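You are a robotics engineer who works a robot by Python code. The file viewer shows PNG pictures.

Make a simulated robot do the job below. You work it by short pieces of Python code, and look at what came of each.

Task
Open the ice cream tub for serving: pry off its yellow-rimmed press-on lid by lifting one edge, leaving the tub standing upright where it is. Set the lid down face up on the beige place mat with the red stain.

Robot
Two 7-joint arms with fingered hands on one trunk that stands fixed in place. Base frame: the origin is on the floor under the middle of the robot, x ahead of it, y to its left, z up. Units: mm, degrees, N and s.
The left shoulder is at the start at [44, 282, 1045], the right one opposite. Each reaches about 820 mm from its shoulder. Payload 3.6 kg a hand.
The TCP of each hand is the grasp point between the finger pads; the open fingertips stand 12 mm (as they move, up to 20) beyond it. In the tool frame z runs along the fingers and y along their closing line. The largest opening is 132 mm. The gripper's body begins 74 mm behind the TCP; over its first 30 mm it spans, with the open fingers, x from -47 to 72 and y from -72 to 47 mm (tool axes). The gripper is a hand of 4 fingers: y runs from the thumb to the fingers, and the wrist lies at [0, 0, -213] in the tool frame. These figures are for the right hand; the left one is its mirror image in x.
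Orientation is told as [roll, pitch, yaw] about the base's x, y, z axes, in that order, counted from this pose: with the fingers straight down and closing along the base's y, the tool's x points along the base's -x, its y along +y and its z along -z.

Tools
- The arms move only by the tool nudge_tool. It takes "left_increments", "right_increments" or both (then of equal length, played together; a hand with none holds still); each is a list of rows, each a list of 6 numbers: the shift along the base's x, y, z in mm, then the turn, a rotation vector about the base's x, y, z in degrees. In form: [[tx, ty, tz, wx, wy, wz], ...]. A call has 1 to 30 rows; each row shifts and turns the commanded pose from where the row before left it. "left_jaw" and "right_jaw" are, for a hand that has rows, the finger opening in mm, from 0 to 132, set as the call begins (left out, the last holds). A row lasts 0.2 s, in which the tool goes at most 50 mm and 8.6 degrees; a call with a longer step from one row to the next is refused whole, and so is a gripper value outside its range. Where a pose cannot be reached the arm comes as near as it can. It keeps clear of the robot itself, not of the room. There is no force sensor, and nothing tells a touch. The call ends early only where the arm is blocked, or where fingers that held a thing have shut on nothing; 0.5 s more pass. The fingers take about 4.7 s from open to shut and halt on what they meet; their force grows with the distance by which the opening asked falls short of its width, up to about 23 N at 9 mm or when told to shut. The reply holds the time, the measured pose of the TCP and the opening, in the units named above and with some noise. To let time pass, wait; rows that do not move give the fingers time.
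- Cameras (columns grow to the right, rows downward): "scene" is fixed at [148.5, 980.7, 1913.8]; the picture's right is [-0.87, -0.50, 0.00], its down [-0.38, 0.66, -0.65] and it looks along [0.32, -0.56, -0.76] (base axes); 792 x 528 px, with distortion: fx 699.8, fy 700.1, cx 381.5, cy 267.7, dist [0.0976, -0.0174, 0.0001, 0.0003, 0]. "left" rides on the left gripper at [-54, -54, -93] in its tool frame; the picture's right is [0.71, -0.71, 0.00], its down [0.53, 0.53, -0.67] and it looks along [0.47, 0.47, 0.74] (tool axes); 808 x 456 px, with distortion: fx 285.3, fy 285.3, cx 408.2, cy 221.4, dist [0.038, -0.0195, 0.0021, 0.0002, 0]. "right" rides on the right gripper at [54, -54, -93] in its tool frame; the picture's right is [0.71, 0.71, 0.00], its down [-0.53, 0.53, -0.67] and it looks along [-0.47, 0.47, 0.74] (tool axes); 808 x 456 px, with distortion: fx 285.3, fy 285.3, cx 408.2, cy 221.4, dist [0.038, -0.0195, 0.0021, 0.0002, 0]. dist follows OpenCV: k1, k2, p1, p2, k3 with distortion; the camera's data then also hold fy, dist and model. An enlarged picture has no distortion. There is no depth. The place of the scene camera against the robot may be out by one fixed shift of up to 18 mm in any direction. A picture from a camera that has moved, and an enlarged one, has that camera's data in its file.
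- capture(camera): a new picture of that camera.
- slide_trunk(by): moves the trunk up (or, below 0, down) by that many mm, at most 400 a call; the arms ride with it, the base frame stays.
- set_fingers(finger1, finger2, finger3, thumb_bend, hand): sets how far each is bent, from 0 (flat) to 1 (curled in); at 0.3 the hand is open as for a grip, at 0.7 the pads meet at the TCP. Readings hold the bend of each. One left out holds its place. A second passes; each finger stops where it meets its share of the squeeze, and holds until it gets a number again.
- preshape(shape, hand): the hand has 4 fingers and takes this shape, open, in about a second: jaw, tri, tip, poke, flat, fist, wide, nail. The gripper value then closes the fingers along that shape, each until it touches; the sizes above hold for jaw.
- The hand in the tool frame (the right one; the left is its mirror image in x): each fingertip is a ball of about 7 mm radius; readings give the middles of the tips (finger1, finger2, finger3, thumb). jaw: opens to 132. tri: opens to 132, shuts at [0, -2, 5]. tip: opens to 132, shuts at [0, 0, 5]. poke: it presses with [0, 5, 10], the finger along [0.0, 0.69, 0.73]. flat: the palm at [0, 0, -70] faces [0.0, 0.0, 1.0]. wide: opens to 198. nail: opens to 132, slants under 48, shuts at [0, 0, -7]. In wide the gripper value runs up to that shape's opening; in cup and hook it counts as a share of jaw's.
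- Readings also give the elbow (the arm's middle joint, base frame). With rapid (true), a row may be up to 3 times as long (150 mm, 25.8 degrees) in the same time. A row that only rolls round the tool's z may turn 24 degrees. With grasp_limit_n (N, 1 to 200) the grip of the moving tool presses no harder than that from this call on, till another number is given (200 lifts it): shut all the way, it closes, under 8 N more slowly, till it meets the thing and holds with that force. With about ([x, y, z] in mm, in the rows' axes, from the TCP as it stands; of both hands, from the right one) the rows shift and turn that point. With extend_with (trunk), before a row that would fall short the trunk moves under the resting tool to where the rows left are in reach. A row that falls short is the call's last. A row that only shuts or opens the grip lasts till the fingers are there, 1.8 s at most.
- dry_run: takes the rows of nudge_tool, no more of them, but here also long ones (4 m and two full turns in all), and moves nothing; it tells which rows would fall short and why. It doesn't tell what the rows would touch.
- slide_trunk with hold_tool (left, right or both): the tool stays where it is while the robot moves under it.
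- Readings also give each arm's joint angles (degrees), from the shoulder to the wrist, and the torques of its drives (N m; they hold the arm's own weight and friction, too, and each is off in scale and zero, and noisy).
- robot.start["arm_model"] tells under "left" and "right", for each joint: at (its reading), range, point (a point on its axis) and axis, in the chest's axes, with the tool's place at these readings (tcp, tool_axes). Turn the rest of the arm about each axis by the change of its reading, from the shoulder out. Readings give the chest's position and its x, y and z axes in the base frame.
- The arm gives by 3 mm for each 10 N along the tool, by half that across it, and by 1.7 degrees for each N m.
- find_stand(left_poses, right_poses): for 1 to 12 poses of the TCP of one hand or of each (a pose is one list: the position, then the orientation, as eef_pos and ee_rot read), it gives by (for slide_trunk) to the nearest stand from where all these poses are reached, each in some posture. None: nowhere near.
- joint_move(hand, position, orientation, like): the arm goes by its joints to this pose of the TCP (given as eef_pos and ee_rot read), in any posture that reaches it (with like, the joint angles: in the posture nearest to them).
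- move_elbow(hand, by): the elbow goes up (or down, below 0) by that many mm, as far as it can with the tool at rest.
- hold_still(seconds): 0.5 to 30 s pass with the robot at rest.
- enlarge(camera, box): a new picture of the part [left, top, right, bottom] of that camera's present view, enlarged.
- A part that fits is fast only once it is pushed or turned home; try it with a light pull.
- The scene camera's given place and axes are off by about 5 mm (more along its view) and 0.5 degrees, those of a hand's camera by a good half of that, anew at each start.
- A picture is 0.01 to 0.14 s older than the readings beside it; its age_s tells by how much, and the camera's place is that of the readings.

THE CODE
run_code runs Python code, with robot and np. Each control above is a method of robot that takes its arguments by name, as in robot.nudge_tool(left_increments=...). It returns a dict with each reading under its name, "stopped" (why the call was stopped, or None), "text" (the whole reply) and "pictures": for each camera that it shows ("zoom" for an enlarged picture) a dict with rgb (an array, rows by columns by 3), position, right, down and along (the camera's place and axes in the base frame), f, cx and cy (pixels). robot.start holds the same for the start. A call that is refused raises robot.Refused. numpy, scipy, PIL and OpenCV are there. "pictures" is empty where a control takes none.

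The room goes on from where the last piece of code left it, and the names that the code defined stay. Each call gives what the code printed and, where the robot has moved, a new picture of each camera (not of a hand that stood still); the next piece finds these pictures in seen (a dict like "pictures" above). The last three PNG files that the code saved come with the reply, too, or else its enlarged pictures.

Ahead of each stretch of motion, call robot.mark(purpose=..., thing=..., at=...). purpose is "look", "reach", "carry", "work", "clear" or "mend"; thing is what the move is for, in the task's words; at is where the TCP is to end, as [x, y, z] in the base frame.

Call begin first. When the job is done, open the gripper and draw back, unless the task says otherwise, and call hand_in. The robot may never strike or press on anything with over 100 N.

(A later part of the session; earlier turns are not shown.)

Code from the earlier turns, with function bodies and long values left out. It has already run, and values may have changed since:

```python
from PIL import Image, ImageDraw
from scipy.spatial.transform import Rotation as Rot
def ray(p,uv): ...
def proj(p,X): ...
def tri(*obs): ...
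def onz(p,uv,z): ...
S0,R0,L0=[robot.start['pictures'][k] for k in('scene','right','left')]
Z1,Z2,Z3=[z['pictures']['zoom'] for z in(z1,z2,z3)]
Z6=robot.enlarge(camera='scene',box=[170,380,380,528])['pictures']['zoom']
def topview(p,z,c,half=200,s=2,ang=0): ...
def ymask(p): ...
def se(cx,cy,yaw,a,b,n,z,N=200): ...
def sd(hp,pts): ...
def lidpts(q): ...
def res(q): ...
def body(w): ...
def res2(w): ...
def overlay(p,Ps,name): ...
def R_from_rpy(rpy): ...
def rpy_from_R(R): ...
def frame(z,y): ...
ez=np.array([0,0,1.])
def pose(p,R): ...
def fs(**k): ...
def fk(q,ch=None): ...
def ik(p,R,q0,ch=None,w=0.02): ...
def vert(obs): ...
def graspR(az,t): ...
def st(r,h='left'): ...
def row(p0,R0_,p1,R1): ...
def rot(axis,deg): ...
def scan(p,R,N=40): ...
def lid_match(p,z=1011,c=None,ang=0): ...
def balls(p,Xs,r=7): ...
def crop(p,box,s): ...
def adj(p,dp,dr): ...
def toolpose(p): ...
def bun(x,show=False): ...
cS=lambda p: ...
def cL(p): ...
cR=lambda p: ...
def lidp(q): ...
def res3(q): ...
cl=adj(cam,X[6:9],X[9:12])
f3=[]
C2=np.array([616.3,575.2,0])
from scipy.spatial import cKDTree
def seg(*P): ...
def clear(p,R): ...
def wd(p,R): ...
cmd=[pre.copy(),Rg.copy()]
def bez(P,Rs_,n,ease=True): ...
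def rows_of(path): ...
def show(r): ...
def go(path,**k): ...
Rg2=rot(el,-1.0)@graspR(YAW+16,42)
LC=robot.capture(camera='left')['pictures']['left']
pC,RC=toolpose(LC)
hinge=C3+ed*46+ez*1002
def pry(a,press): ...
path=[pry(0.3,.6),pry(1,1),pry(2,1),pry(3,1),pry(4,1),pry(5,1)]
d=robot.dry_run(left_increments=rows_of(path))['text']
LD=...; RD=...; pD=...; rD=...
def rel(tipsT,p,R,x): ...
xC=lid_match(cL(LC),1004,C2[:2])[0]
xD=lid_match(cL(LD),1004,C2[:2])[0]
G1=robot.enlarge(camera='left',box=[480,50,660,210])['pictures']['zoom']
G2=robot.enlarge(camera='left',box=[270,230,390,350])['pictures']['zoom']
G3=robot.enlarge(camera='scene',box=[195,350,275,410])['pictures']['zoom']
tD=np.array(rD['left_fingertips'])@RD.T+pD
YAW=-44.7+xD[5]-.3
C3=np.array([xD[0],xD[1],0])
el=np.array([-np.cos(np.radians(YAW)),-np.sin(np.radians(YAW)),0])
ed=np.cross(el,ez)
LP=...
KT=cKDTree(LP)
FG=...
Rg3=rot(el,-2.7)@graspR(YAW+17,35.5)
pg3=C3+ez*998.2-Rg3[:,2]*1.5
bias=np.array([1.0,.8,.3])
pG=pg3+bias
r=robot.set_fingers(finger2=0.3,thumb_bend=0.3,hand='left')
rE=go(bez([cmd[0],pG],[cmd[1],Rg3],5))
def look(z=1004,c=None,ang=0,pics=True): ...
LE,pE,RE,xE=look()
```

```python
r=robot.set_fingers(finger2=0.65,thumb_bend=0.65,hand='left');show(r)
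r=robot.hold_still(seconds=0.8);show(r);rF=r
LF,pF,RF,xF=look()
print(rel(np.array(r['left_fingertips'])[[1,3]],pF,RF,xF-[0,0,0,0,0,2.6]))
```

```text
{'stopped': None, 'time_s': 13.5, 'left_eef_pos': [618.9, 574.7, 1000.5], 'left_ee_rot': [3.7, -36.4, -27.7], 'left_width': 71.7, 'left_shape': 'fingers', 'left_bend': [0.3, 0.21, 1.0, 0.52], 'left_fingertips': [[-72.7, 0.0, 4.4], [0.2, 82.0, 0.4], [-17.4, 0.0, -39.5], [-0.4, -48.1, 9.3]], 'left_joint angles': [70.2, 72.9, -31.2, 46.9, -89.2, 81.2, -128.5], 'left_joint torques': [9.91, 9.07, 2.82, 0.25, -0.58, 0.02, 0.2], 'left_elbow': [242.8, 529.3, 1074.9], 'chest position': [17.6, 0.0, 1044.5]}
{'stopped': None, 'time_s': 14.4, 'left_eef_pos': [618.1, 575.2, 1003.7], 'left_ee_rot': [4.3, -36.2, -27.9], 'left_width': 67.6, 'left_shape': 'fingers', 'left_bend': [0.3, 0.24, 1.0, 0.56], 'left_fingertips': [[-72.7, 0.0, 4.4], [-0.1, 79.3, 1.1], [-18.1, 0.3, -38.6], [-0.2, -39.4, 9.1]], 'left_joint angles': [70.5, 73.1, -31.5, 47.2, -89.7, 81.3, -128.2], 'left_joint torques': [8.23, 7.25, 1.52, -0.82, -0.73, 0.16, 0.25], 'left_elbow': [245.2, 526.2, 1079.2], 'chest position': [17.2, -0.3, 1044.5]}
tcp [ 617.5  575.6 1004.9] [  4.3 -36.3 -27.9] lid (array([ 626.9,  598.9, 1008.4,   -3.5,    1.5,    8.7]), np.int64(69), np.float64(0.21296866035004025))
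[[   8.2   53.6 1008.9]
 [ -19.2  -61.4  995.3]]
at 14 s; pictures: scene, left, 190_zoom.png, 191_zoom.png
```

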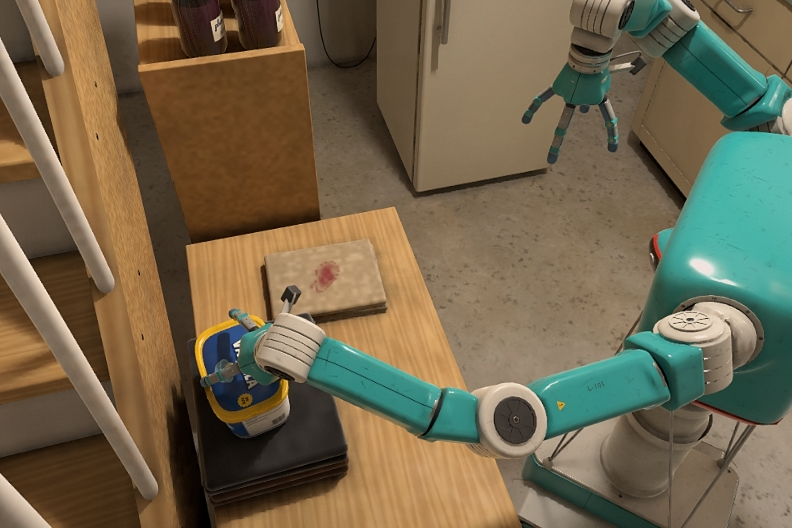

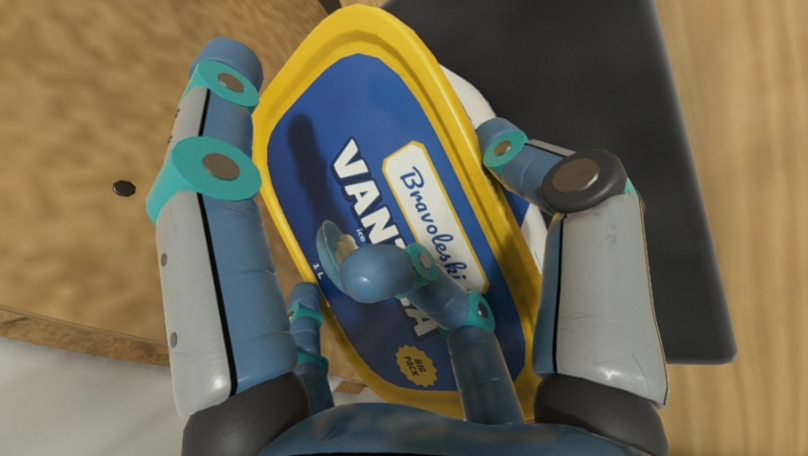

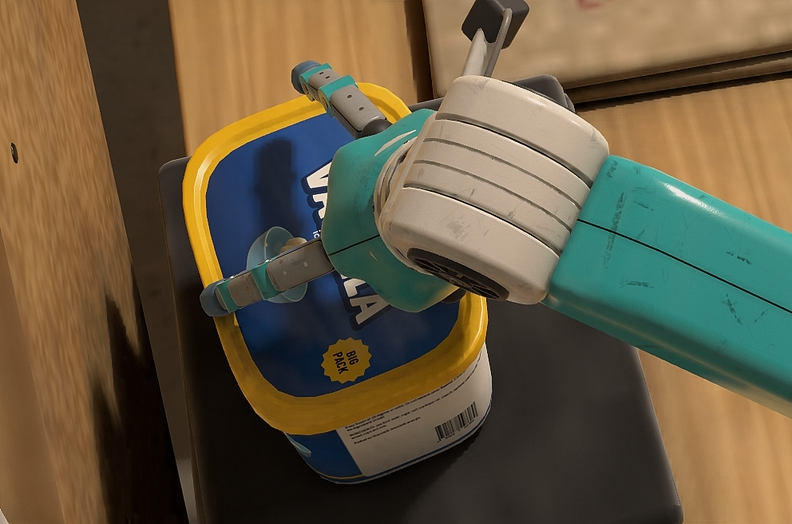

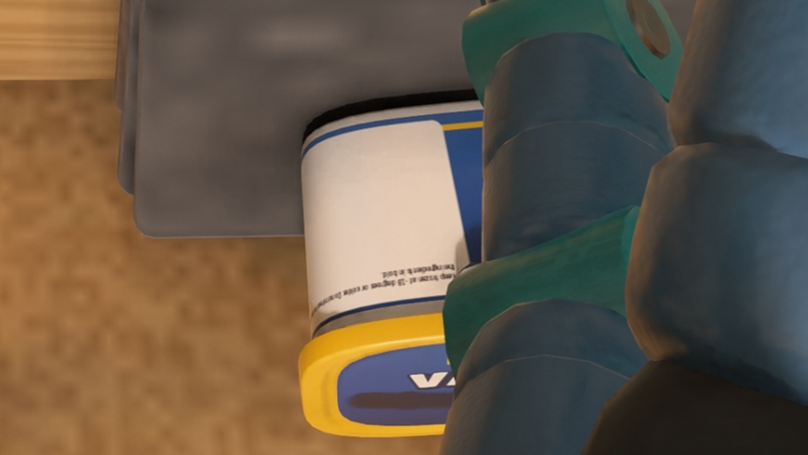

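```python
def jac(q):
    p,R,_=fk(q);J=np.zeros((6,7))
    for i in range(7):
        d=np.zeros(7);d[i]=.01;a,b,_=fk(q+d);J[:3,i]=(a-p)/1000/np.radians(.01);J[3:,i]=Rot.from_matrix(b@R.T).as_rotvec()/np.radians(.01)
    return J
def wrench(r,r0):
    dt=np.array(r['left_joint torques'])-r0['left_joint torques'];J=jac(np.array(r['left_joint angles']));w=1/np.array([.8,.8,.4,.4,.15,.15,.08])
    x=np.linalg.lstsq(J.T*w[:,None],dt*w,rcond=None)[0];B=np.stack([el,ed,ez],1)
    return (x[:3]@B).round(1).tolist(),(x[3:]@B).round(2).tolist()
print('F',wrench(rF,rE))
rD0={'left_joint torques':[12.26, 7.57, 3.13, 2.46, 0.38, -0.29, 0.05]}
print('D',wrench(rD,rD0))
for uv,off in[((574,174),-7.2),((502,148),-7.1)]:
    o,v=ray(cl,uv);print('thumb',o+v*(off-o[0])/v[0])
G1=robot.enlarge(camera='left',box=[420,60,620,260])['pictures']['zoom']
G2=robot.enlarge(camera='left',box=[250,240,370,360])['pictures']['zoom']
G3=robot.enlarge(camera='scene',box=[190,365,310,445])['pictures']['zoom']
```

```text
F ([-2.1, 14.5, -2.4], [2.52, 1.03, -1.08])
D ([-4.2, 9.4, 1.8], [2.09, 1.01, -1.65])
thumb [ -7.2 -53.4 -38.2]
thumb [ -7.1 -43.2 -12.8]
at 14 s; pictures: 193_zoom.png, 194_zoom.png, 195_zoom.png
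```

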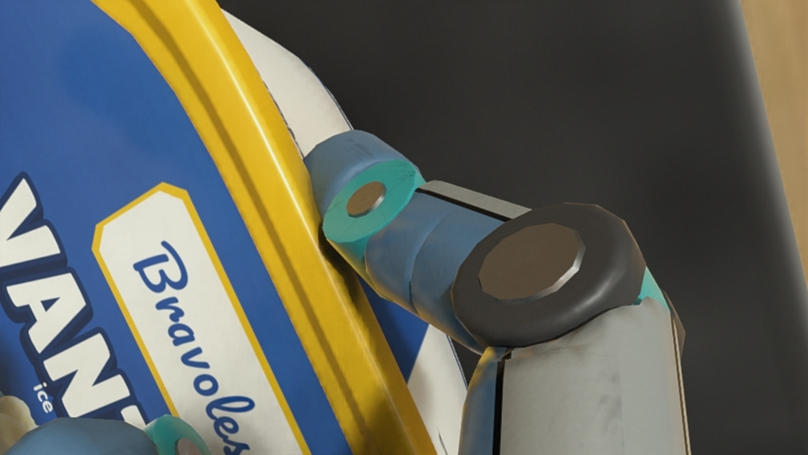

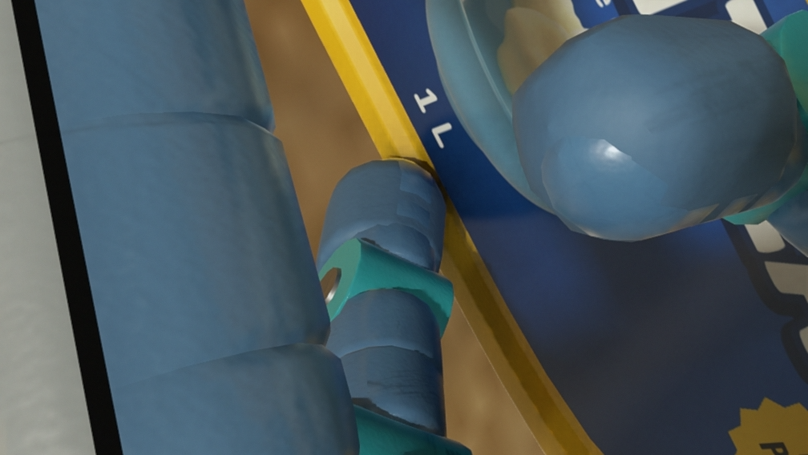

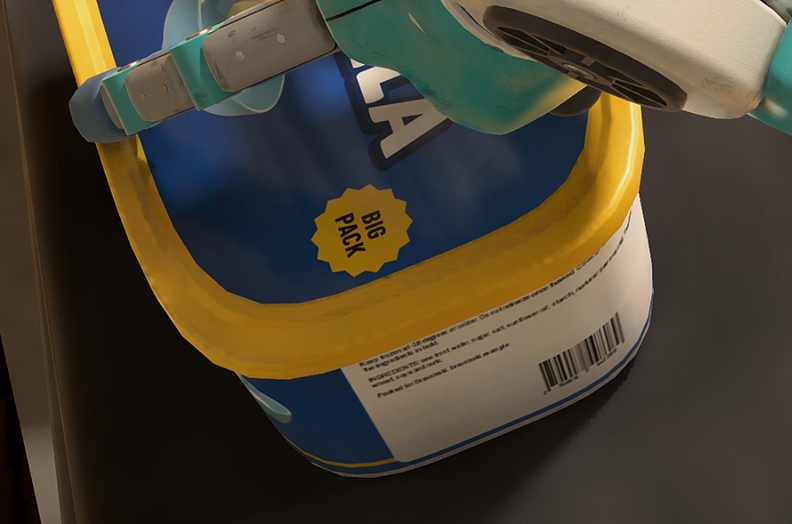

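```python
def lidframe(x):
    M=Rot.from_rotvec(x[3:]-[.3,-.5,.3],degrees=True).as_matrix()
    e0=np.array([-np.cos(np.radians(-44.7)),-np.sin(np.radians(-44.7)),0])
    return x[:3],np.stack([M@e0,M@np.cross(e0,ez),M@ez],1)
def inlid(P,p,R,x):
    o,B=lidframe(x);return (np.array(P,float)@R.T+p-o)@B
def report(r,p,R,x):
    t=np.array(r['left_fingertips']);o,B=lidframe(x)
    print('far,thumb,knuckle (l,d,h)',inlid([t[1]+[0,2,-4.5],t[3]+[0,-2,-4.5],f3[0]],p,R,x).round(1).tolist(),'near-up deg',round(-np.degrees(B[2,1]),1),'left-up deg',round(np.degrees(B[2,0]),1),'defl',p-cmd[0],Rot.from_matrix(R@cmd[1].T).as_rotvec(degrees=True)@B)
report(rF,pF,RF,xF);print(inlid([[0,-43.2,-12.8],[0,-53.4,-38.2]],pF,RF,xF))
robot.mark(purpose='mend',thing='ice cream tub: stop the thumb pushing it',at=[float(x) for x in cmd[0].round()])
rG=robot.set_fingers(thumb_bend=0.57,hand='left');show(rG)
LG,pG_,RG_,xG=look(1007,xF[:2],8)
report(rG,pG_,RG_,xG)
```

```text
far,thumb,knuckle (l,d,h) [[11.0, 54.4, 8.3], [-16.7, -63.2, -14.6], [36.4, -34.1, 8.4]] near-up deg 4.1 left-up deg -1.0 defl [-0.8 -1.9  5.2] [-0.9  0.2 -0.2]
[[ -7.2 -68.8  -1. ]
 [  5.1 -84.3  17.9]]
{'stopped': None, 'time_s': 15.5, 'left_eef_pos': [618.2, 578.9, 1004.2], 'left_ee_rot': [4.9, -35.8, -28.2], 'left_width': 62.4, 'left_shape': 'fingers', 'left_bend': [0.3, 0.33, 1.0, 0.57], 'left_fingertips': [[-72.7, 0.0, 4.4], [-0.3, 67.0, 7.3], [-18.0, 0.1, -39.5], [-0.5, -26.1, 3.5]], 'left_joint angles': [70.5, 73.2, -31.6, 47.2, -90.0, 81.2, -128.4], 'left_joint torques': [9.29, 5.94, 2.91, 0.48, 0.52, 0.15, 0.33], 'left_elbow': [245.2, 526.2, 1079.2], 'chest position': [17.5, 0.3, 1044.4]}
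tcp [ 618.6  578.3 1003. ] [  4.9 -35.9 -28.1] lid (array([ 631.2,  613.3, 1002.5,   -8.8,    4.2,   11.6]), np.int64(38), np.float64(0.25239504076615715))
far,thumb,knuckle (l,d,h) [[-1.2, 31.3, 8.8], [-12.3, -63.0, -11.9], [33.9, -45.3, 8.0]] near-up deg 10.0 left-up deg -2.0 defl [0.3 0.8 3.3] [-1.3  0.5 -0.1]
at 16 s; pictures: scene, left, 198_zoom.png, 199_zoom.png
```

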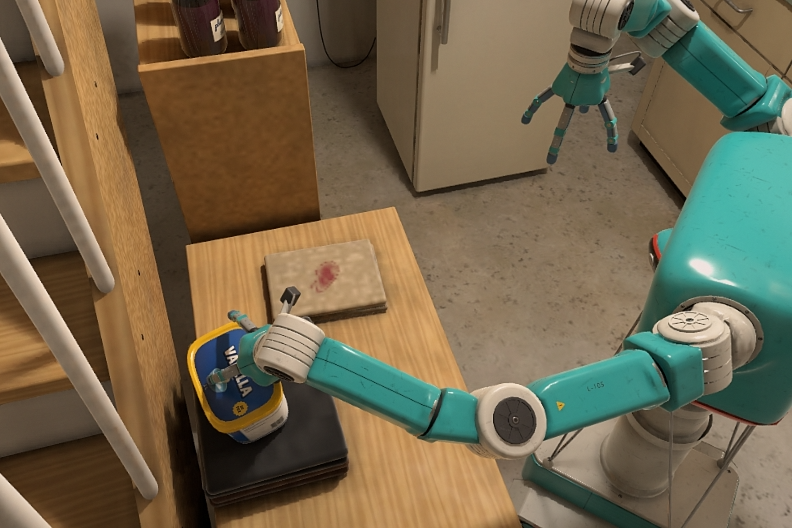

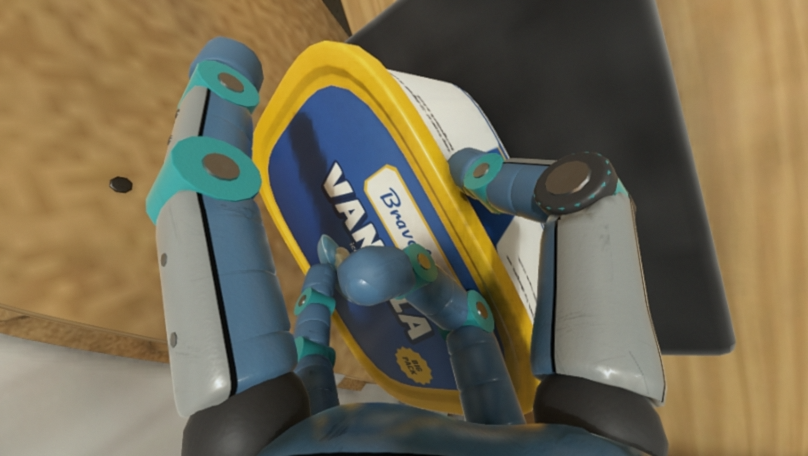

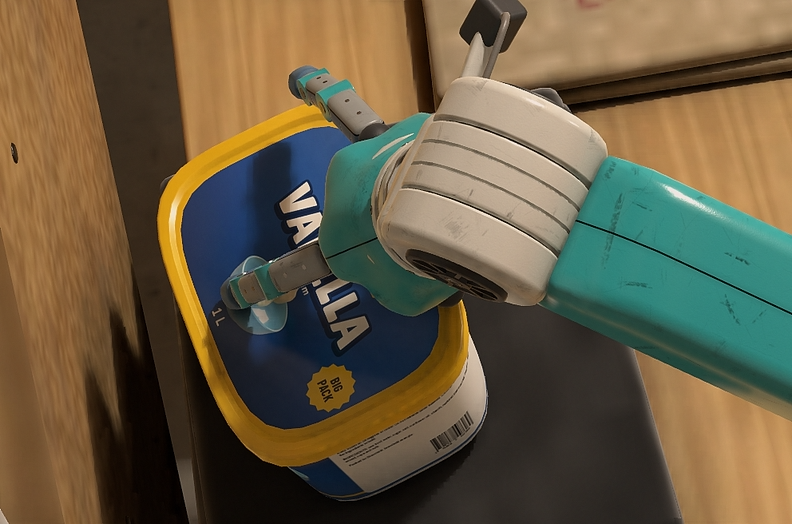

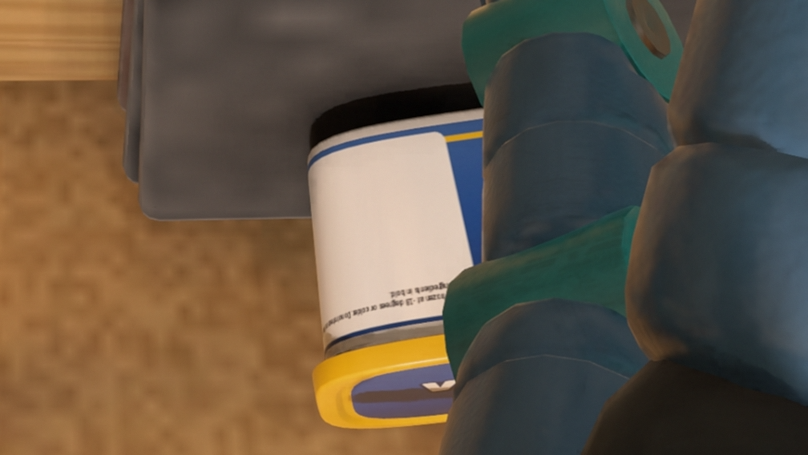

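```python
Z6b=robot.enlarge(camera='scene',box=[170,380,380,528])['pictures']['zoom']
Z3b=robot.enlarge(camera='right',box=[410,250,570,390])['pictures']['zoom']
Image.fromarray(np.vstack([Z6['rgb'],Z6b['rgb']])).save('a.png')
Image.fromarray(np.vstack([Z3['rgb'],Z3b['rgb']])).save('b.png')
e45=np.array([1,1,0])/2**.5
for uv in[(186,245),(216,527)]:print('back edge',onz(cS(S0),uv,826)@e45)
print(onz(cR(R0),(380,314),826)@e45)
print('dark far',onz(cS(Z1),(161,163),910)@e45,onz(cS(Z6),(152,372),910)@e45,onz(cR(Z3),(230,298),910)@e45,'tub',C2@e45)
```

```text
back edge 945.7041495834283
back edge 947.0084932374307
959.6912660716962
dark far 949.6968485462091 945.0993754334324 950.1406995685543 tub 842.5177297837713
at 16 s; pictures: a.png, b.png
```

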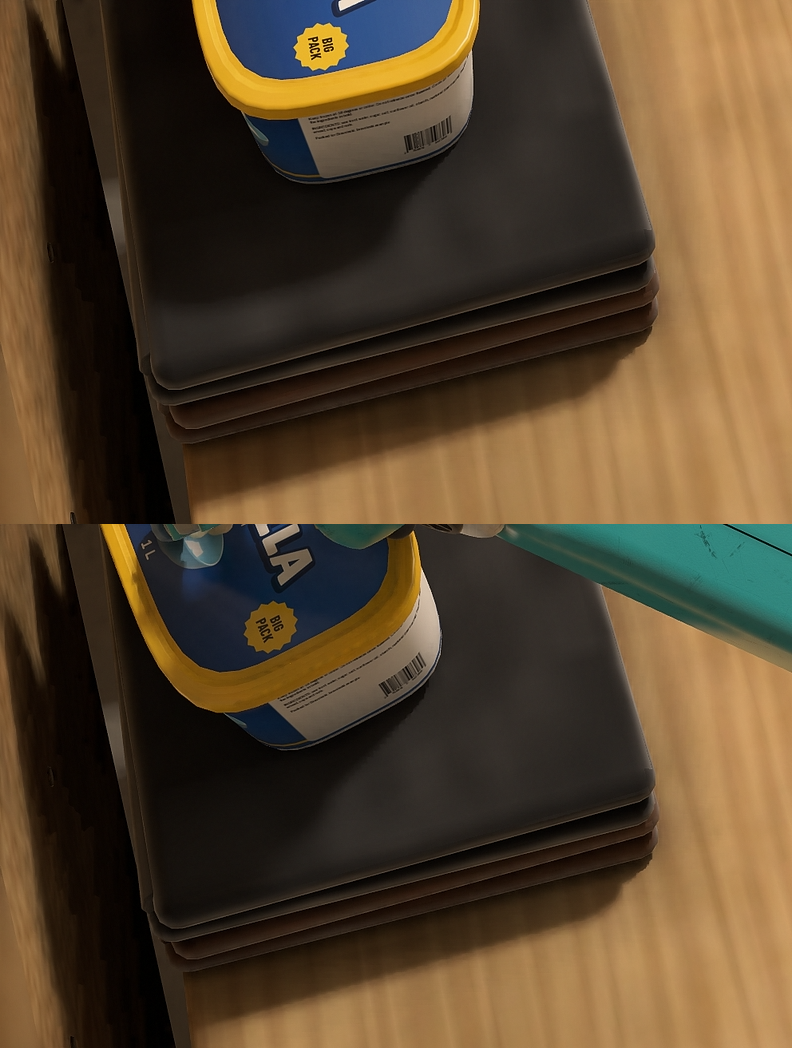

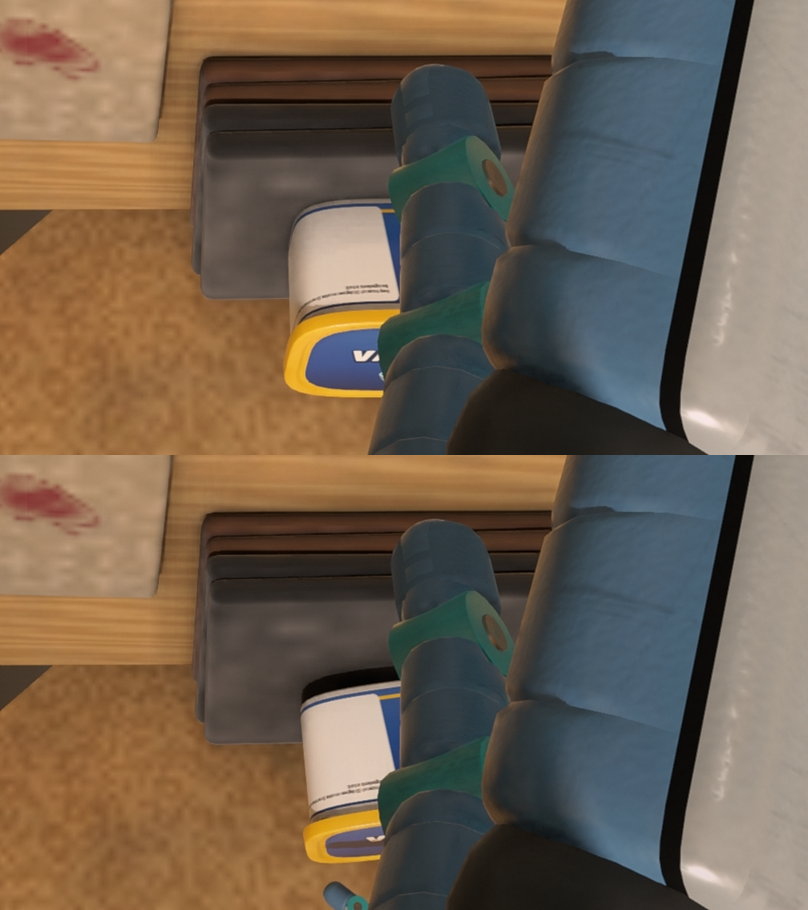

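```python
o,B=lidframe(xG);bot=o-92*B[:,2];edge=bot+50*B[:,1];print(bot,edge)
ax=B[:,0]*[1,1,0];ax/=np.linalg.norm(ax)
c0,Rc0=cmd[0].copy(),cmd[1].copy()
def mv(u):
    M1=rot(ax,-3*u);M2=rot(ez,-6*u)
    p=edge+M1@(c0-edge);p=bot+M2@(p-bot)+np.array([-6,-20,0])*u
    return p,M2@M1@Rc0
path=[mv(u*u*(3-2*u)) for u in np.linspace(0,1,11)[1:]]
print(path[-1][0],wd(*path[-1]));d=robot.dry_run(left_increments=rows_of(path))['text'];print(d)
if d.startswith('every'):
    robot.mark(purpose='mend',thing='ice cream tub: draw it back to its place while levering the lid edge',at=[float(x) for x in path[-1][0].round()])
    rH=go(path)
    LH,pH,RH,xH=look(1002,(622,588),6)
    report(rH,pH,RH,xH)
```

```text
[625.1 598.2 912. ] [652.3 639.2 903.3]
[607.1 554.5 995.9] 564
every row is in reach
left fingertips at the last pose, as now bent (base frame): [[658.0, 519.0, 1036.0], [646.0, 610.0, 997.0], [597.0, 556.0, 1039.0], [596.0, 531.0, 990.0]]
{'stopped': None, 'time_s': 17.8, 'left_eef_pos': [606.4, 558.1, 1003.1], 'left_ee_rot': [9.4, -36.7, -36.1], 'left_width': 64.0, 'left_shape': 'fingers', 'left_bend': [0.3, 0.3, 1.0, 0.55], 'left_fingertips': [[-72.7, 0.0, 4.4], [-0.1, 72.3, 4.7], [-16.2, -0.1, -37.9], [-0.2, -30.4, 5.5]], 'left_joint angles': [63.8, 77.1, -29.0, 59.3, -87.1, 78.3, -127.8], 'left_joint torques': [7.07, 3.16, 1.31, 1.28, 1.01, 1.29, 0.27], 'left_elbow': [223.2, 548.5, 1069.3], 'chest position': [16.6, 0.1, 1044.8]}
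cmd [607.1 554.5 995.9] [  6.9 -36.5 -35.2]
tcp [ 606.3  557.8 1001.9] [  9.5 -36.8 -36.2] lid (array([ 624.7,  597.1, 1003.4,   -0.2,   -0.2,   10.7]), np.int64(45), np.float64(0.19710263314927406))
far,thumb,knuckle (l,d,h) [[-2.2, 30.6, 8.5], [-9.8, -74.7, -7.2], [36.9, -47.6, 11.1]] near-up deg 0.5 left-up deg -0.1 defl [-0.8  3.4  6. ] [-2.  -0.4  0.6]
at 18 s; pictures: scene, left, 206_zoom.png, 207_zoom.png
```

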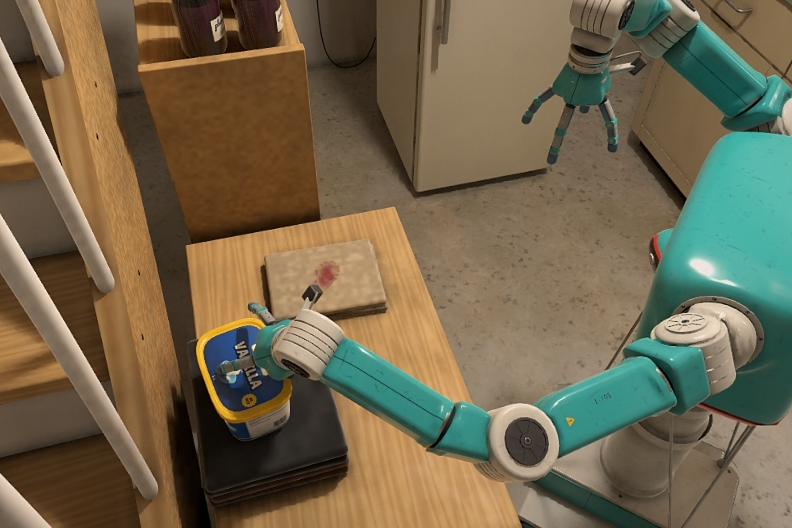

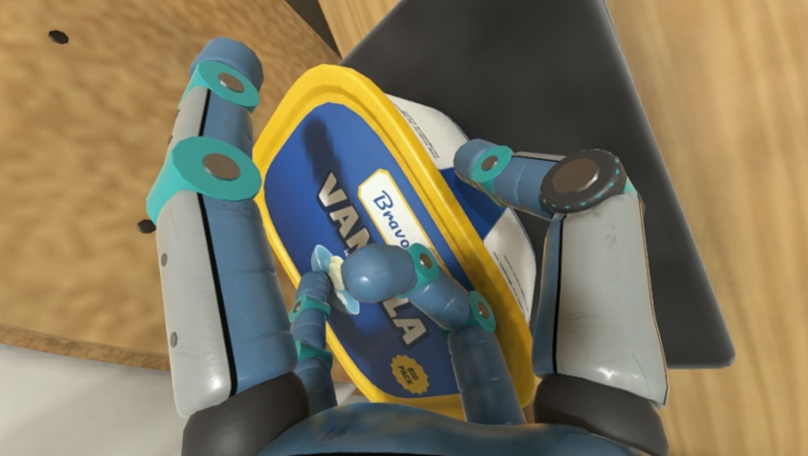

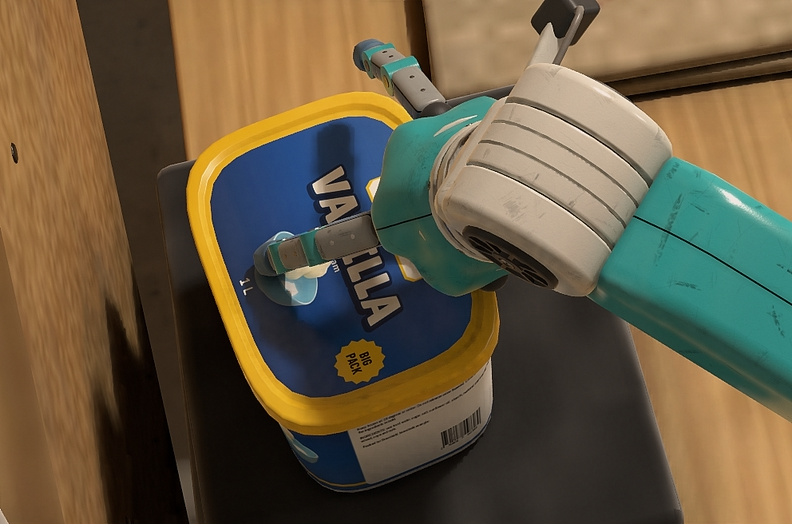

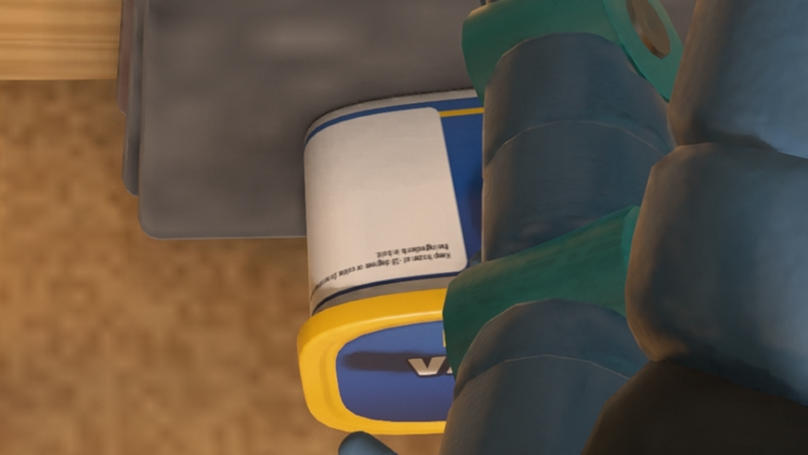

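```python
def setlid(x):
    global YAW,C3,el,ed,LP,KT
    YAW=-44.7+x[5]-.3;C3=np.array([x[0],x[1],0])
    el=np.array([-np.cos(np.radians(YAW)),-np.sin(np.radians(YAW)),0]);ed=np.cross(el,ez)
    LP=np.vstack([se(C3[0],C3[1],YAW,85.4,58.3,4,z,800) for z in(996.5,999,1001,1003,1004.8)]+[se(C3[0],C3[1],YAW,85.4-k,58.3-k,4,1006 if k<6 else 1005,500) for k in np.arange(1.2,58,1.5)])
    KT=cKDTree(LP)
setlid(xH)
Rg4=rot(el,-3.5)@graspR(YAW+18,32);pg4=C3+ez*995.9-Rg4[:,2]*1.5
bias=np.array([.5,.8,.3])
print(clear(pg4,Rg4),wd(pg4,Rg4))
robot.mark(purpose='mend',thing='yellow-rimmed lid: grip its rim anew',at=[float(x) for x in pg4.round()])
r=robot.set_fingers(finger2=0.3,thumb_bend=0.27,hand='left');show(r)
tt=np.array(r['left_fingertips'][3])
FG['thumb']=seg([0,-37,-80],[0,-62,-43],[0,tt[1]+7,-17],[0,tt[1]-1,tt[2]-4])
pG=pg4+bias
c0,Rc0=cmd[0].copy(),cmd[1].copy()
path=bez([c0,c0+ez*30-ed*3,pG+ez*32+ed*2,pG+ez*26+ed*6,pG+ez*12+ed*4,pG],[Rc0,Rc0,Rg4,Rg4,Rg4,Rg4],12)
for p,R in path:print(p,clear(p-bias,R),wd(p,R))
print(robot.dry_run(left_increments=rows_of(path))['text'])
LI,pI,RI,xI=look(1004,xH[:2],10,pics=False);report(r,pI,RI,xI)
```

```text
{'far': 1.2, 'thumb': 2.0, 'f3': 1.1} 590
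{'stopped': None, 'time_s': 19.1, 'left_eef_pos': [604.5, 555.7, 999.9], 'left_ee_rot': [8.7, -36.7, -36.1], 'left_width': 84.1, 'left_shape': 'fingers', 'left_bend': [0.3, 0.26, 1.0, 0.34], 'left_fingertips': [[-72.7, 0.0, 4.4], [-0.1, 76.6, 3.3], [-16.2, -0.1, -37.9], [0.2, -66.8, 6.6]], 'left_joint angles': [63.8, 76.8, -29.0, 59.0, -86.8, 78.7, -128.0], 'left_joint torques': [7.97, 5.9, 2.16, 0.19, 0.06, 0.35, 0.24], 'left_elbow': [221.7, 542.1, 1068.8], 'chest position': [16.6, -0.4, 1044.9]}
[607.  554.4 998.7] {'far': -7.0, 'thumb': 42.0, 'f3': -1.0} 564
[ 607.5  555.9 1005.6] {'far': -0.4, 'thumb': 41.2, 'f3': 6.0} 567
[ 609.7  561.6 1013.5] {'far': 7.0, 'thumb': 37.8, 'f3': 14.8} 572
[ 613.8  571.3 1019.6] {'far': 12.5, 'thumb': 29.7, 'f3': 21.5} 579
[ 618.6  582.6 1022.5] {'far': 13.7, 'thumb': 18.6, 'f3': 25.1} 587
[ 622.7  592.1 1021.9] {'far': 13.9, 'thumb': 9.1, 'f3': 24.9} 593
[ 625.1  597.9 1018.2] {'far': 13.3, 'thumb': 1.8, 'f3': 21.6} 597
[ 626.   600.1 1012.8] {'far': 10.8, 'thumb': -3.5, 'f3': 16.4} 597
[ 625.8  600.  1007. ] {'far': 7.5, 'thumb': -4.7, 'f3': 10.6} 595
[ 625.2  599.2 1002. ] {'far': 4.4, 'thumb': -4.7, 'f3': 5.6} 593
[624.6 598.4 998.6] {'far': 2.0, 'thumb': -4.4, 'f3': 2.3} 591
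[624.4 598.1 997.5] {'far': 1.2, 'thumb': -4.3, 'f3': 1.1} 591
every row is in reach
left fingertips at the last pose, as now bent (base frame): [[685.0, 578.0, 1033.0], [648.0, 672.0, 1000.0], [618.0, 598.0, 1039.0], [609.0, 533.0, 989.0]]
tcp [ 606.4  554.  1001.7] [  8.7 -36.7 -36.2] lid (array([ 625.2,  596.6, 1004.7,    0.2,   -0.3,   10.7]), np.int64(49), np.float64(0.22056596371687062))
far,thumb,knuckle (l,d,h) [[-3.3, 31.9, 7.7], [-13.4, -113.7, -13.6], [35.4, -50.0, 10.0]] near-up deg 0.2 left-up deg 0.1 defl [-0.7 -0.5  5.8] [-1.4 -0.2  0.1]
at 19 s; pictures: scene, left
```

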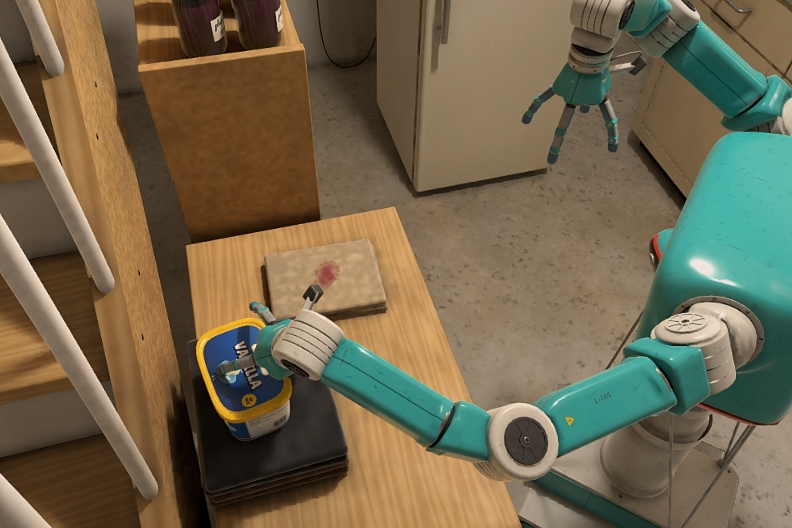

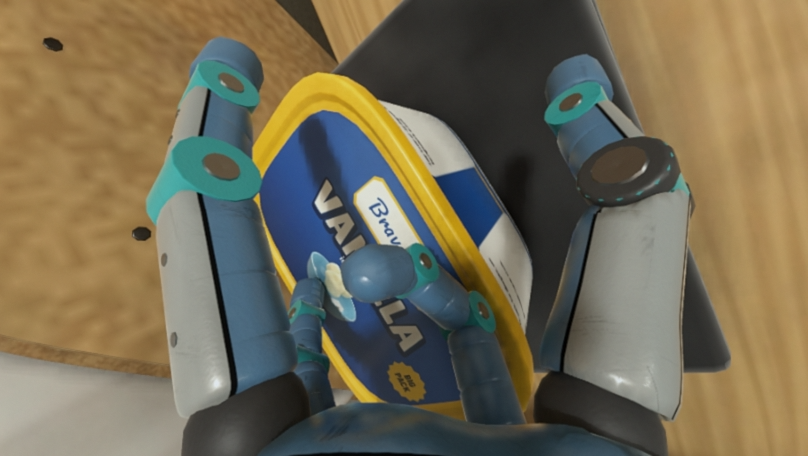

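```python
top=pG+ez*17+ed*1
path=bez([c0,c0+ez*24-ed*1,top+ez*8-ed*8,top],[Rc0,Rc0,Rg4,Rg4],8)
for p,R in path:print(p,clear(p-bias,R),wd(p,R))
rJ=go(path)
LJ,pJ,RJ,xJ=look(1004,xH[:2],10,pics=False);report(rJ,pJ,RJ,xJ)
```

```text
[607.1 554.6 998.9] {'far': -7.0, 'thumb': 41.8, 'f3': -0.8} 565
[ 607.8  556.7 1005.6] {'far': -0.5, 'thumb': 40.5, 'f3': 6.2} 567
[ 610.1  563.3 1012.6] {'far': 5.9, 'thumb': 36.0, 'f3': 14.1} 572
[ 614.1  573.9 1017.2] {'far': 9.7, 'thumb': 26.6, 'f3': 19.4} 579
[ 618.6  585.3 1018.5] {'far': 9.4, 'thumb': 14.7, 'f3': 21.5} 586
[ 622.3  593.7 1017.4] {'far': 9.8, 'thumb': 5.3, 'f3': 20.8} 592
[ 624.3  597.9 1015.4] {'far': 10.6, 'thumb': 0.1, 'f3': 19.1} 595
[ 625.   598.9 1014.5] {'far': 10.8, 'thumb': -1.4, 'f3': 18.1} 596
{'stopped': None, 'time_s': 20.9, 'left_eef_pos': [625.4, 598.8, 1015.1], 'left_ee_rot': [4.0, -33.2, -18.6], 'left_width': 92.2, 'left_shape': 'fingers', 'left_bend': [0.3, 0.31, 1.0, 0.31], 'left_fingertips': [[-72.7, 0.0, 4.4], [-0.2, 70.6, 4.6], [-16.2, -0.1, -37.9], [0.2, -79.5, 3.3]], 'left_joint angles': [77.3, 71.4, -35.7, 40.8, -96.0, 82.6, -122.3], 'left_joint torques': [13.41, 6.21, 3.26, 1.73, 0.12, -0.42, -0.05], 'left_elbow': [258.4, 514.6, 1094.6], 'chest position': [18.1, -1.1, 1045.0]}
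cmd [ 625.   598.9 1014.5] [  4.  -33.  -18.4]
tcp [ 624.1  596.8 1016. ] [  4.1 -33.1 -18.6] lid (array([ 624.9,  596. , 1005.2,    0.3,   -0.4,   10.8]), np.int64(111), np.float64(0.19914651512324963))
far,thumb,knuckle (l,d,h) [[23.1, 69.3, 15.1], [-22.8, -77.6, 6.8], [41.8, -13.8, 26.9]] near-up deg 0.1 left-up deg 0.1 defl [-0.9 -2.1  1.5] [-0.1 -0.  -0.2]
at 21 s; pictures: scene, left
```

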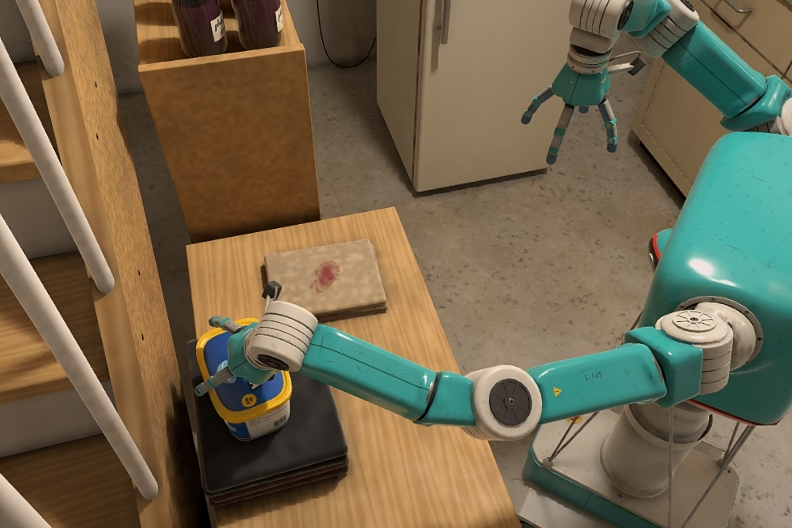

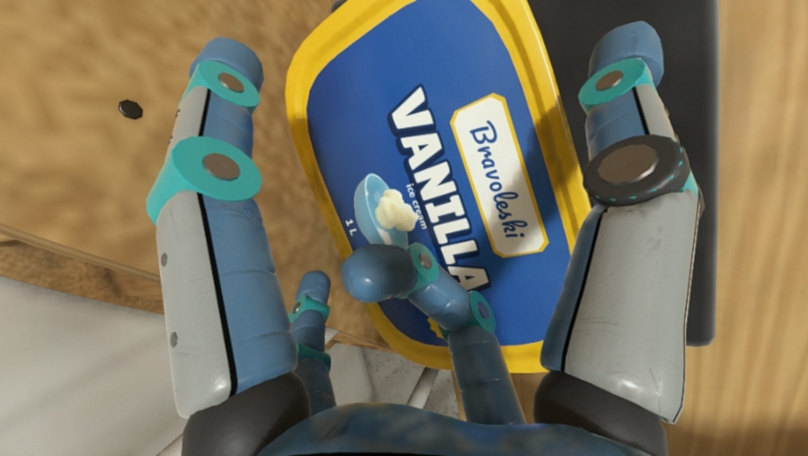

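```python
pG=cmd[0]-ez*17.7
robot.mark(purpose='mend',thing='yellow-rimmed lid: grip its rim anew',at=[float(x) for x in pG.round()])
r=go(bez([cmd[0],cmd[0]+ed*2-ez*10,pG],[Rg4]*3,4))
rK=robot.set_fingers(finger2=0.6,thumb_bend=0.45,hand='left');show(rK)
LK,pK,RK,xK=look(1004,xH[:2],10);report(rK,pK,RK,xK)
```

```text
{'stopped': None, 'time_s': 22.2, 'left_eef_pos': [624.2, 598.3, 997.1], 'left_ee_rot': [4.1, -33.2, -18.6], 'left_width': 92.2, 'left_shape': 'fingers', 'left_bend': [0.3, 0.31, 1.0, 0.31], 'left_fingertips': [[-72.7, 0.0, 4.4], [-0.2, 70.6, 4.6], [-17.9, -0.5, -38.6], [0.2, -79.5, 3.3]], 'left_joint angles': [74.2, 71.6, -35.3, 42.7, -95.2, 80.6, -121.8], 'left_joint torques': [12.91, 6.53, 3.3, 1.49, 0.13, -0.3, -0.05], 'left_elbow': [252.5, 520.4, 1083.6], 'chest position': [18.0, -1.2, 1045.0]}
cmd [625.  598.9 996.8] [  4.  -33.  -18.4]
{'stopped': None, 'time_s': 23.5, 'left_eef_pos': [625.1, 597.2, 996.9], 'left_ee_rot': [4.2, -33.0, -18.8], 'left_width': 78.9, 'left_shape': 'fingers', 'left_bend': [0.3, 0.29, 1.0, 0.41], 'left_fingertips': [[-72.7, 0.0, 4.4], [-0.4, 73.7, 2.7], [-16.8, -0.3, -39.2], [-1.3, -59.6, 6.1]], 'left_joint angles': [74.2, 71.6, -35.4, 42.8, -95.3, 80.5, -121.7], 'left_joint torques': [11.6, 8.11, 2.99, 1.21, -0.07, -0.27, 0.06], 'left_elbow': [254.1, 520.0, 1083.9], 'chest position': [18.1, -1.4, 1045.0]}
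tcp [624.9 597.1 996.8] [  4.3 -33.  -18.8] lid (array([ 625.8,  604.2, 1003.9,    0.3,   -0.3,   13.6]), np.int64(78), np.float64(0.211173477430234))
far,thumb,knuckle (l,d,h) [[17.2, 66.2, -0.5], [-20.7, -65.4, -11.6], [38.3, -18.6, 9.0]] near-up deg 0.1 left-up deg 0.2 defl [-0.1 -1.8  0.1] [-0.3  0.1 -0.2]
at 23 s; pictures: scene, left, 219_zoom.png, 220_zoom.png
```

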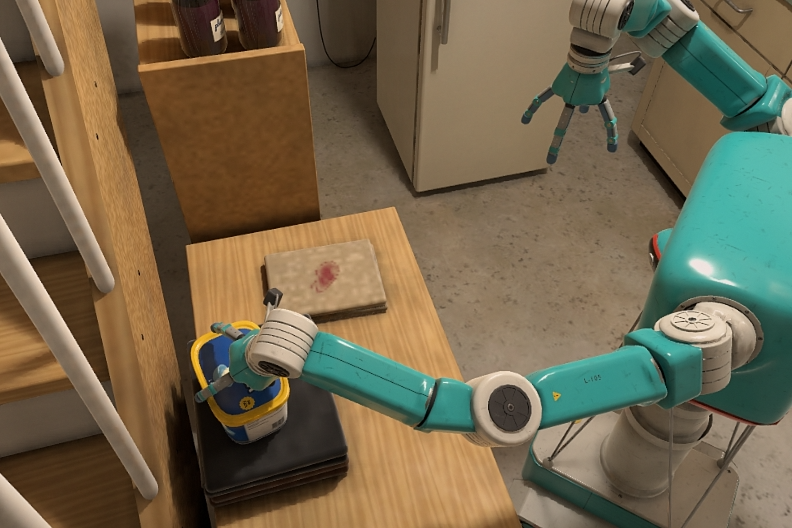

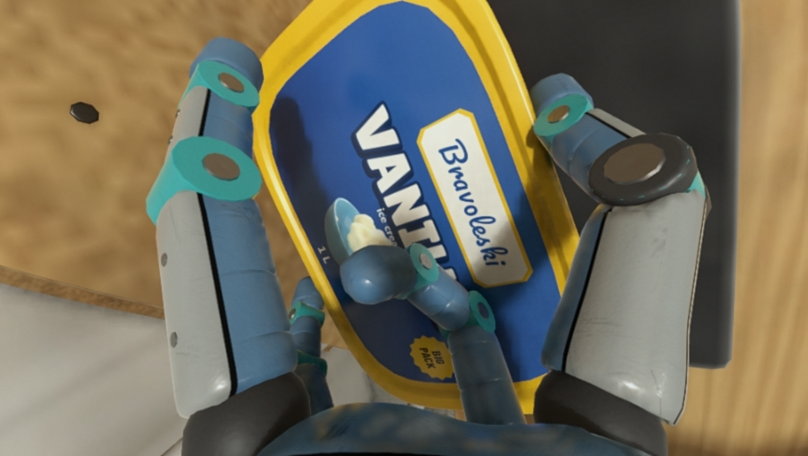

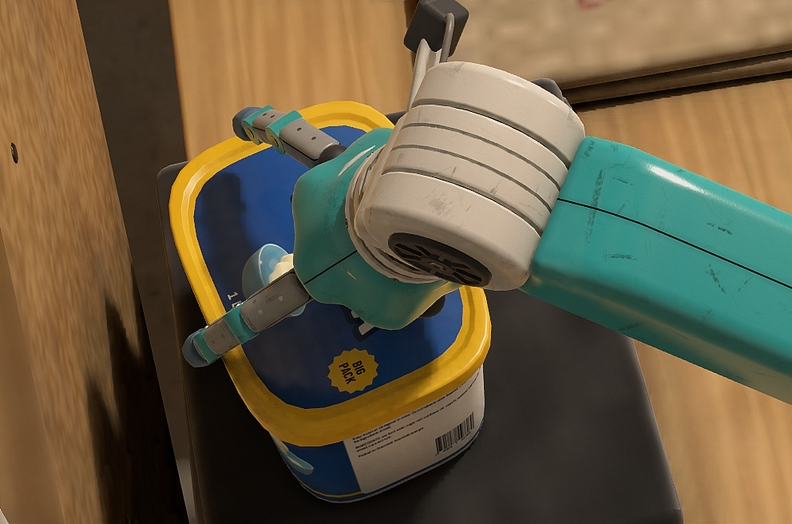

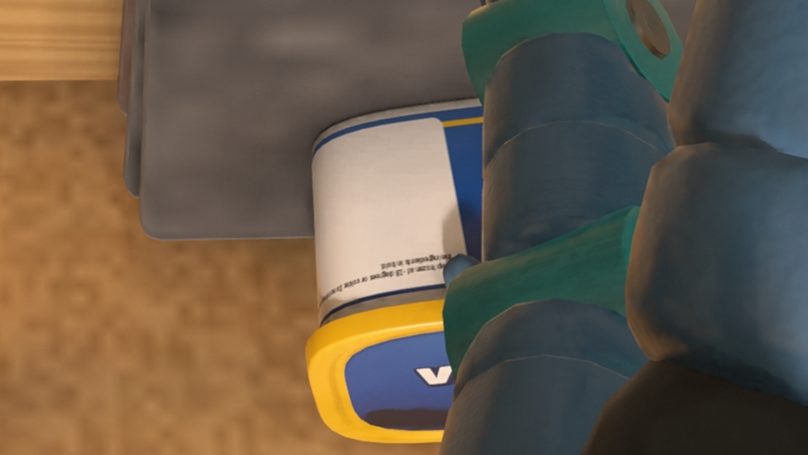

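```python
c0,Rc0=cmd[0].copy(),cmd[1].copy();o=xK[:3].copy()
sh_=np.array([617.5,579.,o[2]])-o
def mv(u):
    M=rot(ez,-8*u);return o+M@(c0-o)+sh_*u,M@Rc0
path=[mv(0)]+[mv(u*u*(3-2*u)) for u in np.linspace(0,1,10)[1:]]
print(wd(*path[-1]))
robot.mark(purpose='mend',thing='ice cream tub: slide it back to its place',at=[float(x) for x in path[-1][0].round()])
rL=go(path)
LL,pL,RL,xL=look(1004,(618,580),6);report(rL,pL,RL,xL)
```

```text
582
{'stopped': None, 'time_s': 26.0, 'left_eef_pos': [616.9, 575.4, 996.9], 'left_ee_rot': [4.9, -32.8, -26.8], 'left_width': 74.2, 'left_shape': 'fingers', 'left_bend': [0.3, 0.24, 1.0, 0.44], 'left_fingertips': [[-72.7, 0.0, 4.4], [0.4, 78.7, 1.1], [-18.8, 0.2, -40.8], [-0.4, -51.7, 6.4]], 'left_joint angles': [71.4, 73.2, -33.9, 48.9, -91.7, 82.3, -125.2], 'left_joint torques': [12.05, 6.37, 4.27, 2.3, 1.15, 0.0, 0.25], 'left_elbow': [246.0, 528.4, 1080.0], 'chest position': [18.0, -0.9, 1045.0]}
cmd [615.9 573.8 996.8] [  4.  -33.  -26.4]
tcp [615.6 573.4 997.3] [  4.9 -32.7 -26.9] lid (array([ 617.7,  587.8, 1004.7,    0.1,   -0.4,    8.5]), np.int64(81), np.float64(0.16806923732489407))
far,thumb,knuckle (l,d,h) [[12.2, 65.2, 1.2], [-19.6, -64.8, -12.9], [34.7, -23.1, 8.9]] near-up deg 0.2 left-up deg -0.0 defl [-0.3 -0.4  0.6] [-0.7  0.4  0.1]
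at 26 s; pictures: scene, left, 224_zoom.png, 225_zoom.png
```

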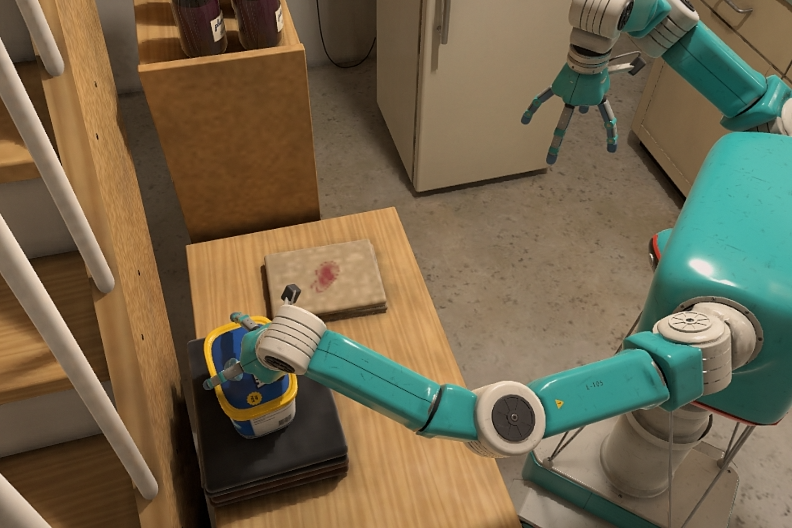

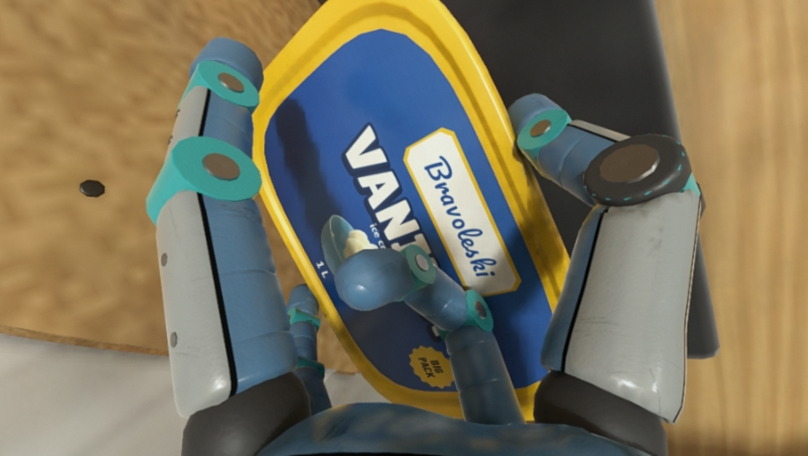

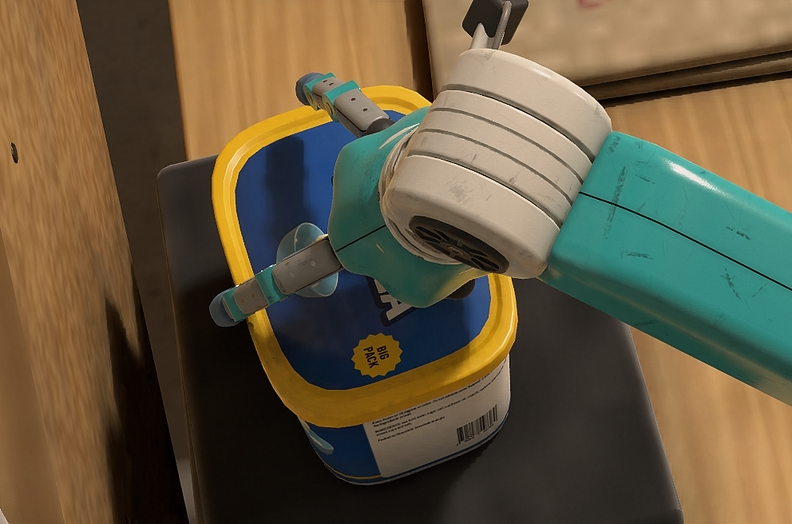

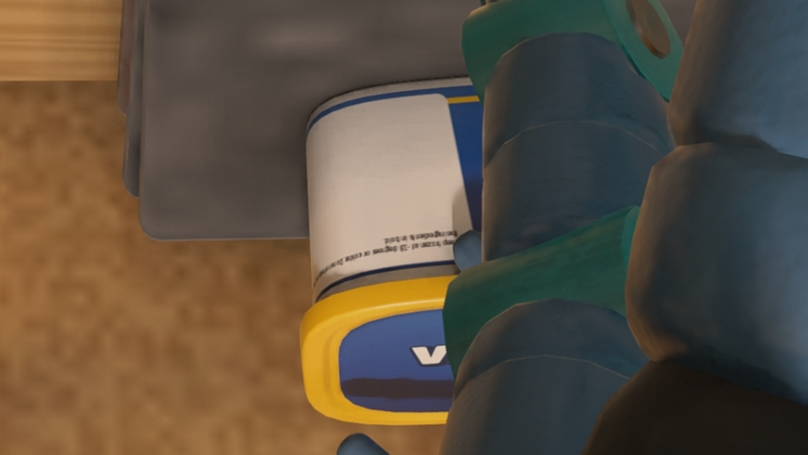

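```python
setlid(xL)
c0,Rc0=cmd[0].copy(),cmd[1].copy();hinge=C3+ed*28+ez*1001
def pry(a):
    M=rot(el,a);return hinge+M@(c0-hinge)-ed*a*1.0,M@Rc0
print([wd(*pry(a)) for a in(0,3,6,8)])
path=[pry(a) for a in(.5,1.3,2.1,2.9,3.5)]
robot.mark(purpose='work',thing='yellow-rimmed lid: pry it off by lifting one edge',at=[float(x) for x in pry(7)[0].round()])
rM=go(path)
LM,pM,RM,xM=look(1006,C3[:2],8);report(rM,pM,RM,xM)
```

```text
[582, 589, 596, 600]
{'stopped': None, 'time_s': 27.5, 'left_eef_pos': [614.6, 572.0, 999.9], 'left_ee_rot': [1.3, -32.2, -25.3], 'left_width': 74.1, 'left_shape': 'fingers', 'left_bend': [0.3, 0.24, 1.0, 0.44], 'left_fingertips': [[-72.7, 0.0, 4.4], [-0.5, 80.1, 1.3], [-16.9, 0.1, -37.9], [0.0, -50.8, 6.5]], 'left_joint angles': [74.0, 71.7, -34.3, 44.4, -91.0, 85.3, -126.5], 'left_joint torques': [12.62, 5.34, 3.39, 1.73, 1.0, 0.39, 0.3], 'left_elbow': [252.2, 520.1, 1085.1], 'chest position': [18.2, -1.0, 1045.0]}
cmd [613.8 570.9 999.2] [ -0.1 -32.3 -24.2]
tcp [ 615.1  571.2 1000.5] [  1.3 -32.2 -25.3] lid (array([ 617.6,  586.1, 1007.1,   -1.9,    1.5,    8. ]), np.int64(78), np.float64(0.16800658770813506))
far,thumb,knuckle (l,d,h) [[11.8, 66.4, 1.4], [-19.3, -64.2, -12.7], [34.6, -23.4, 9.1]] near-up deg 3.0 left-up deg 0.0 defl [1.3 0.3 1.3] [-1.1  0.4 -0.3]
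at 27 s; pictures: scene, left, 229_zoom.png, 230_zoom.png
```

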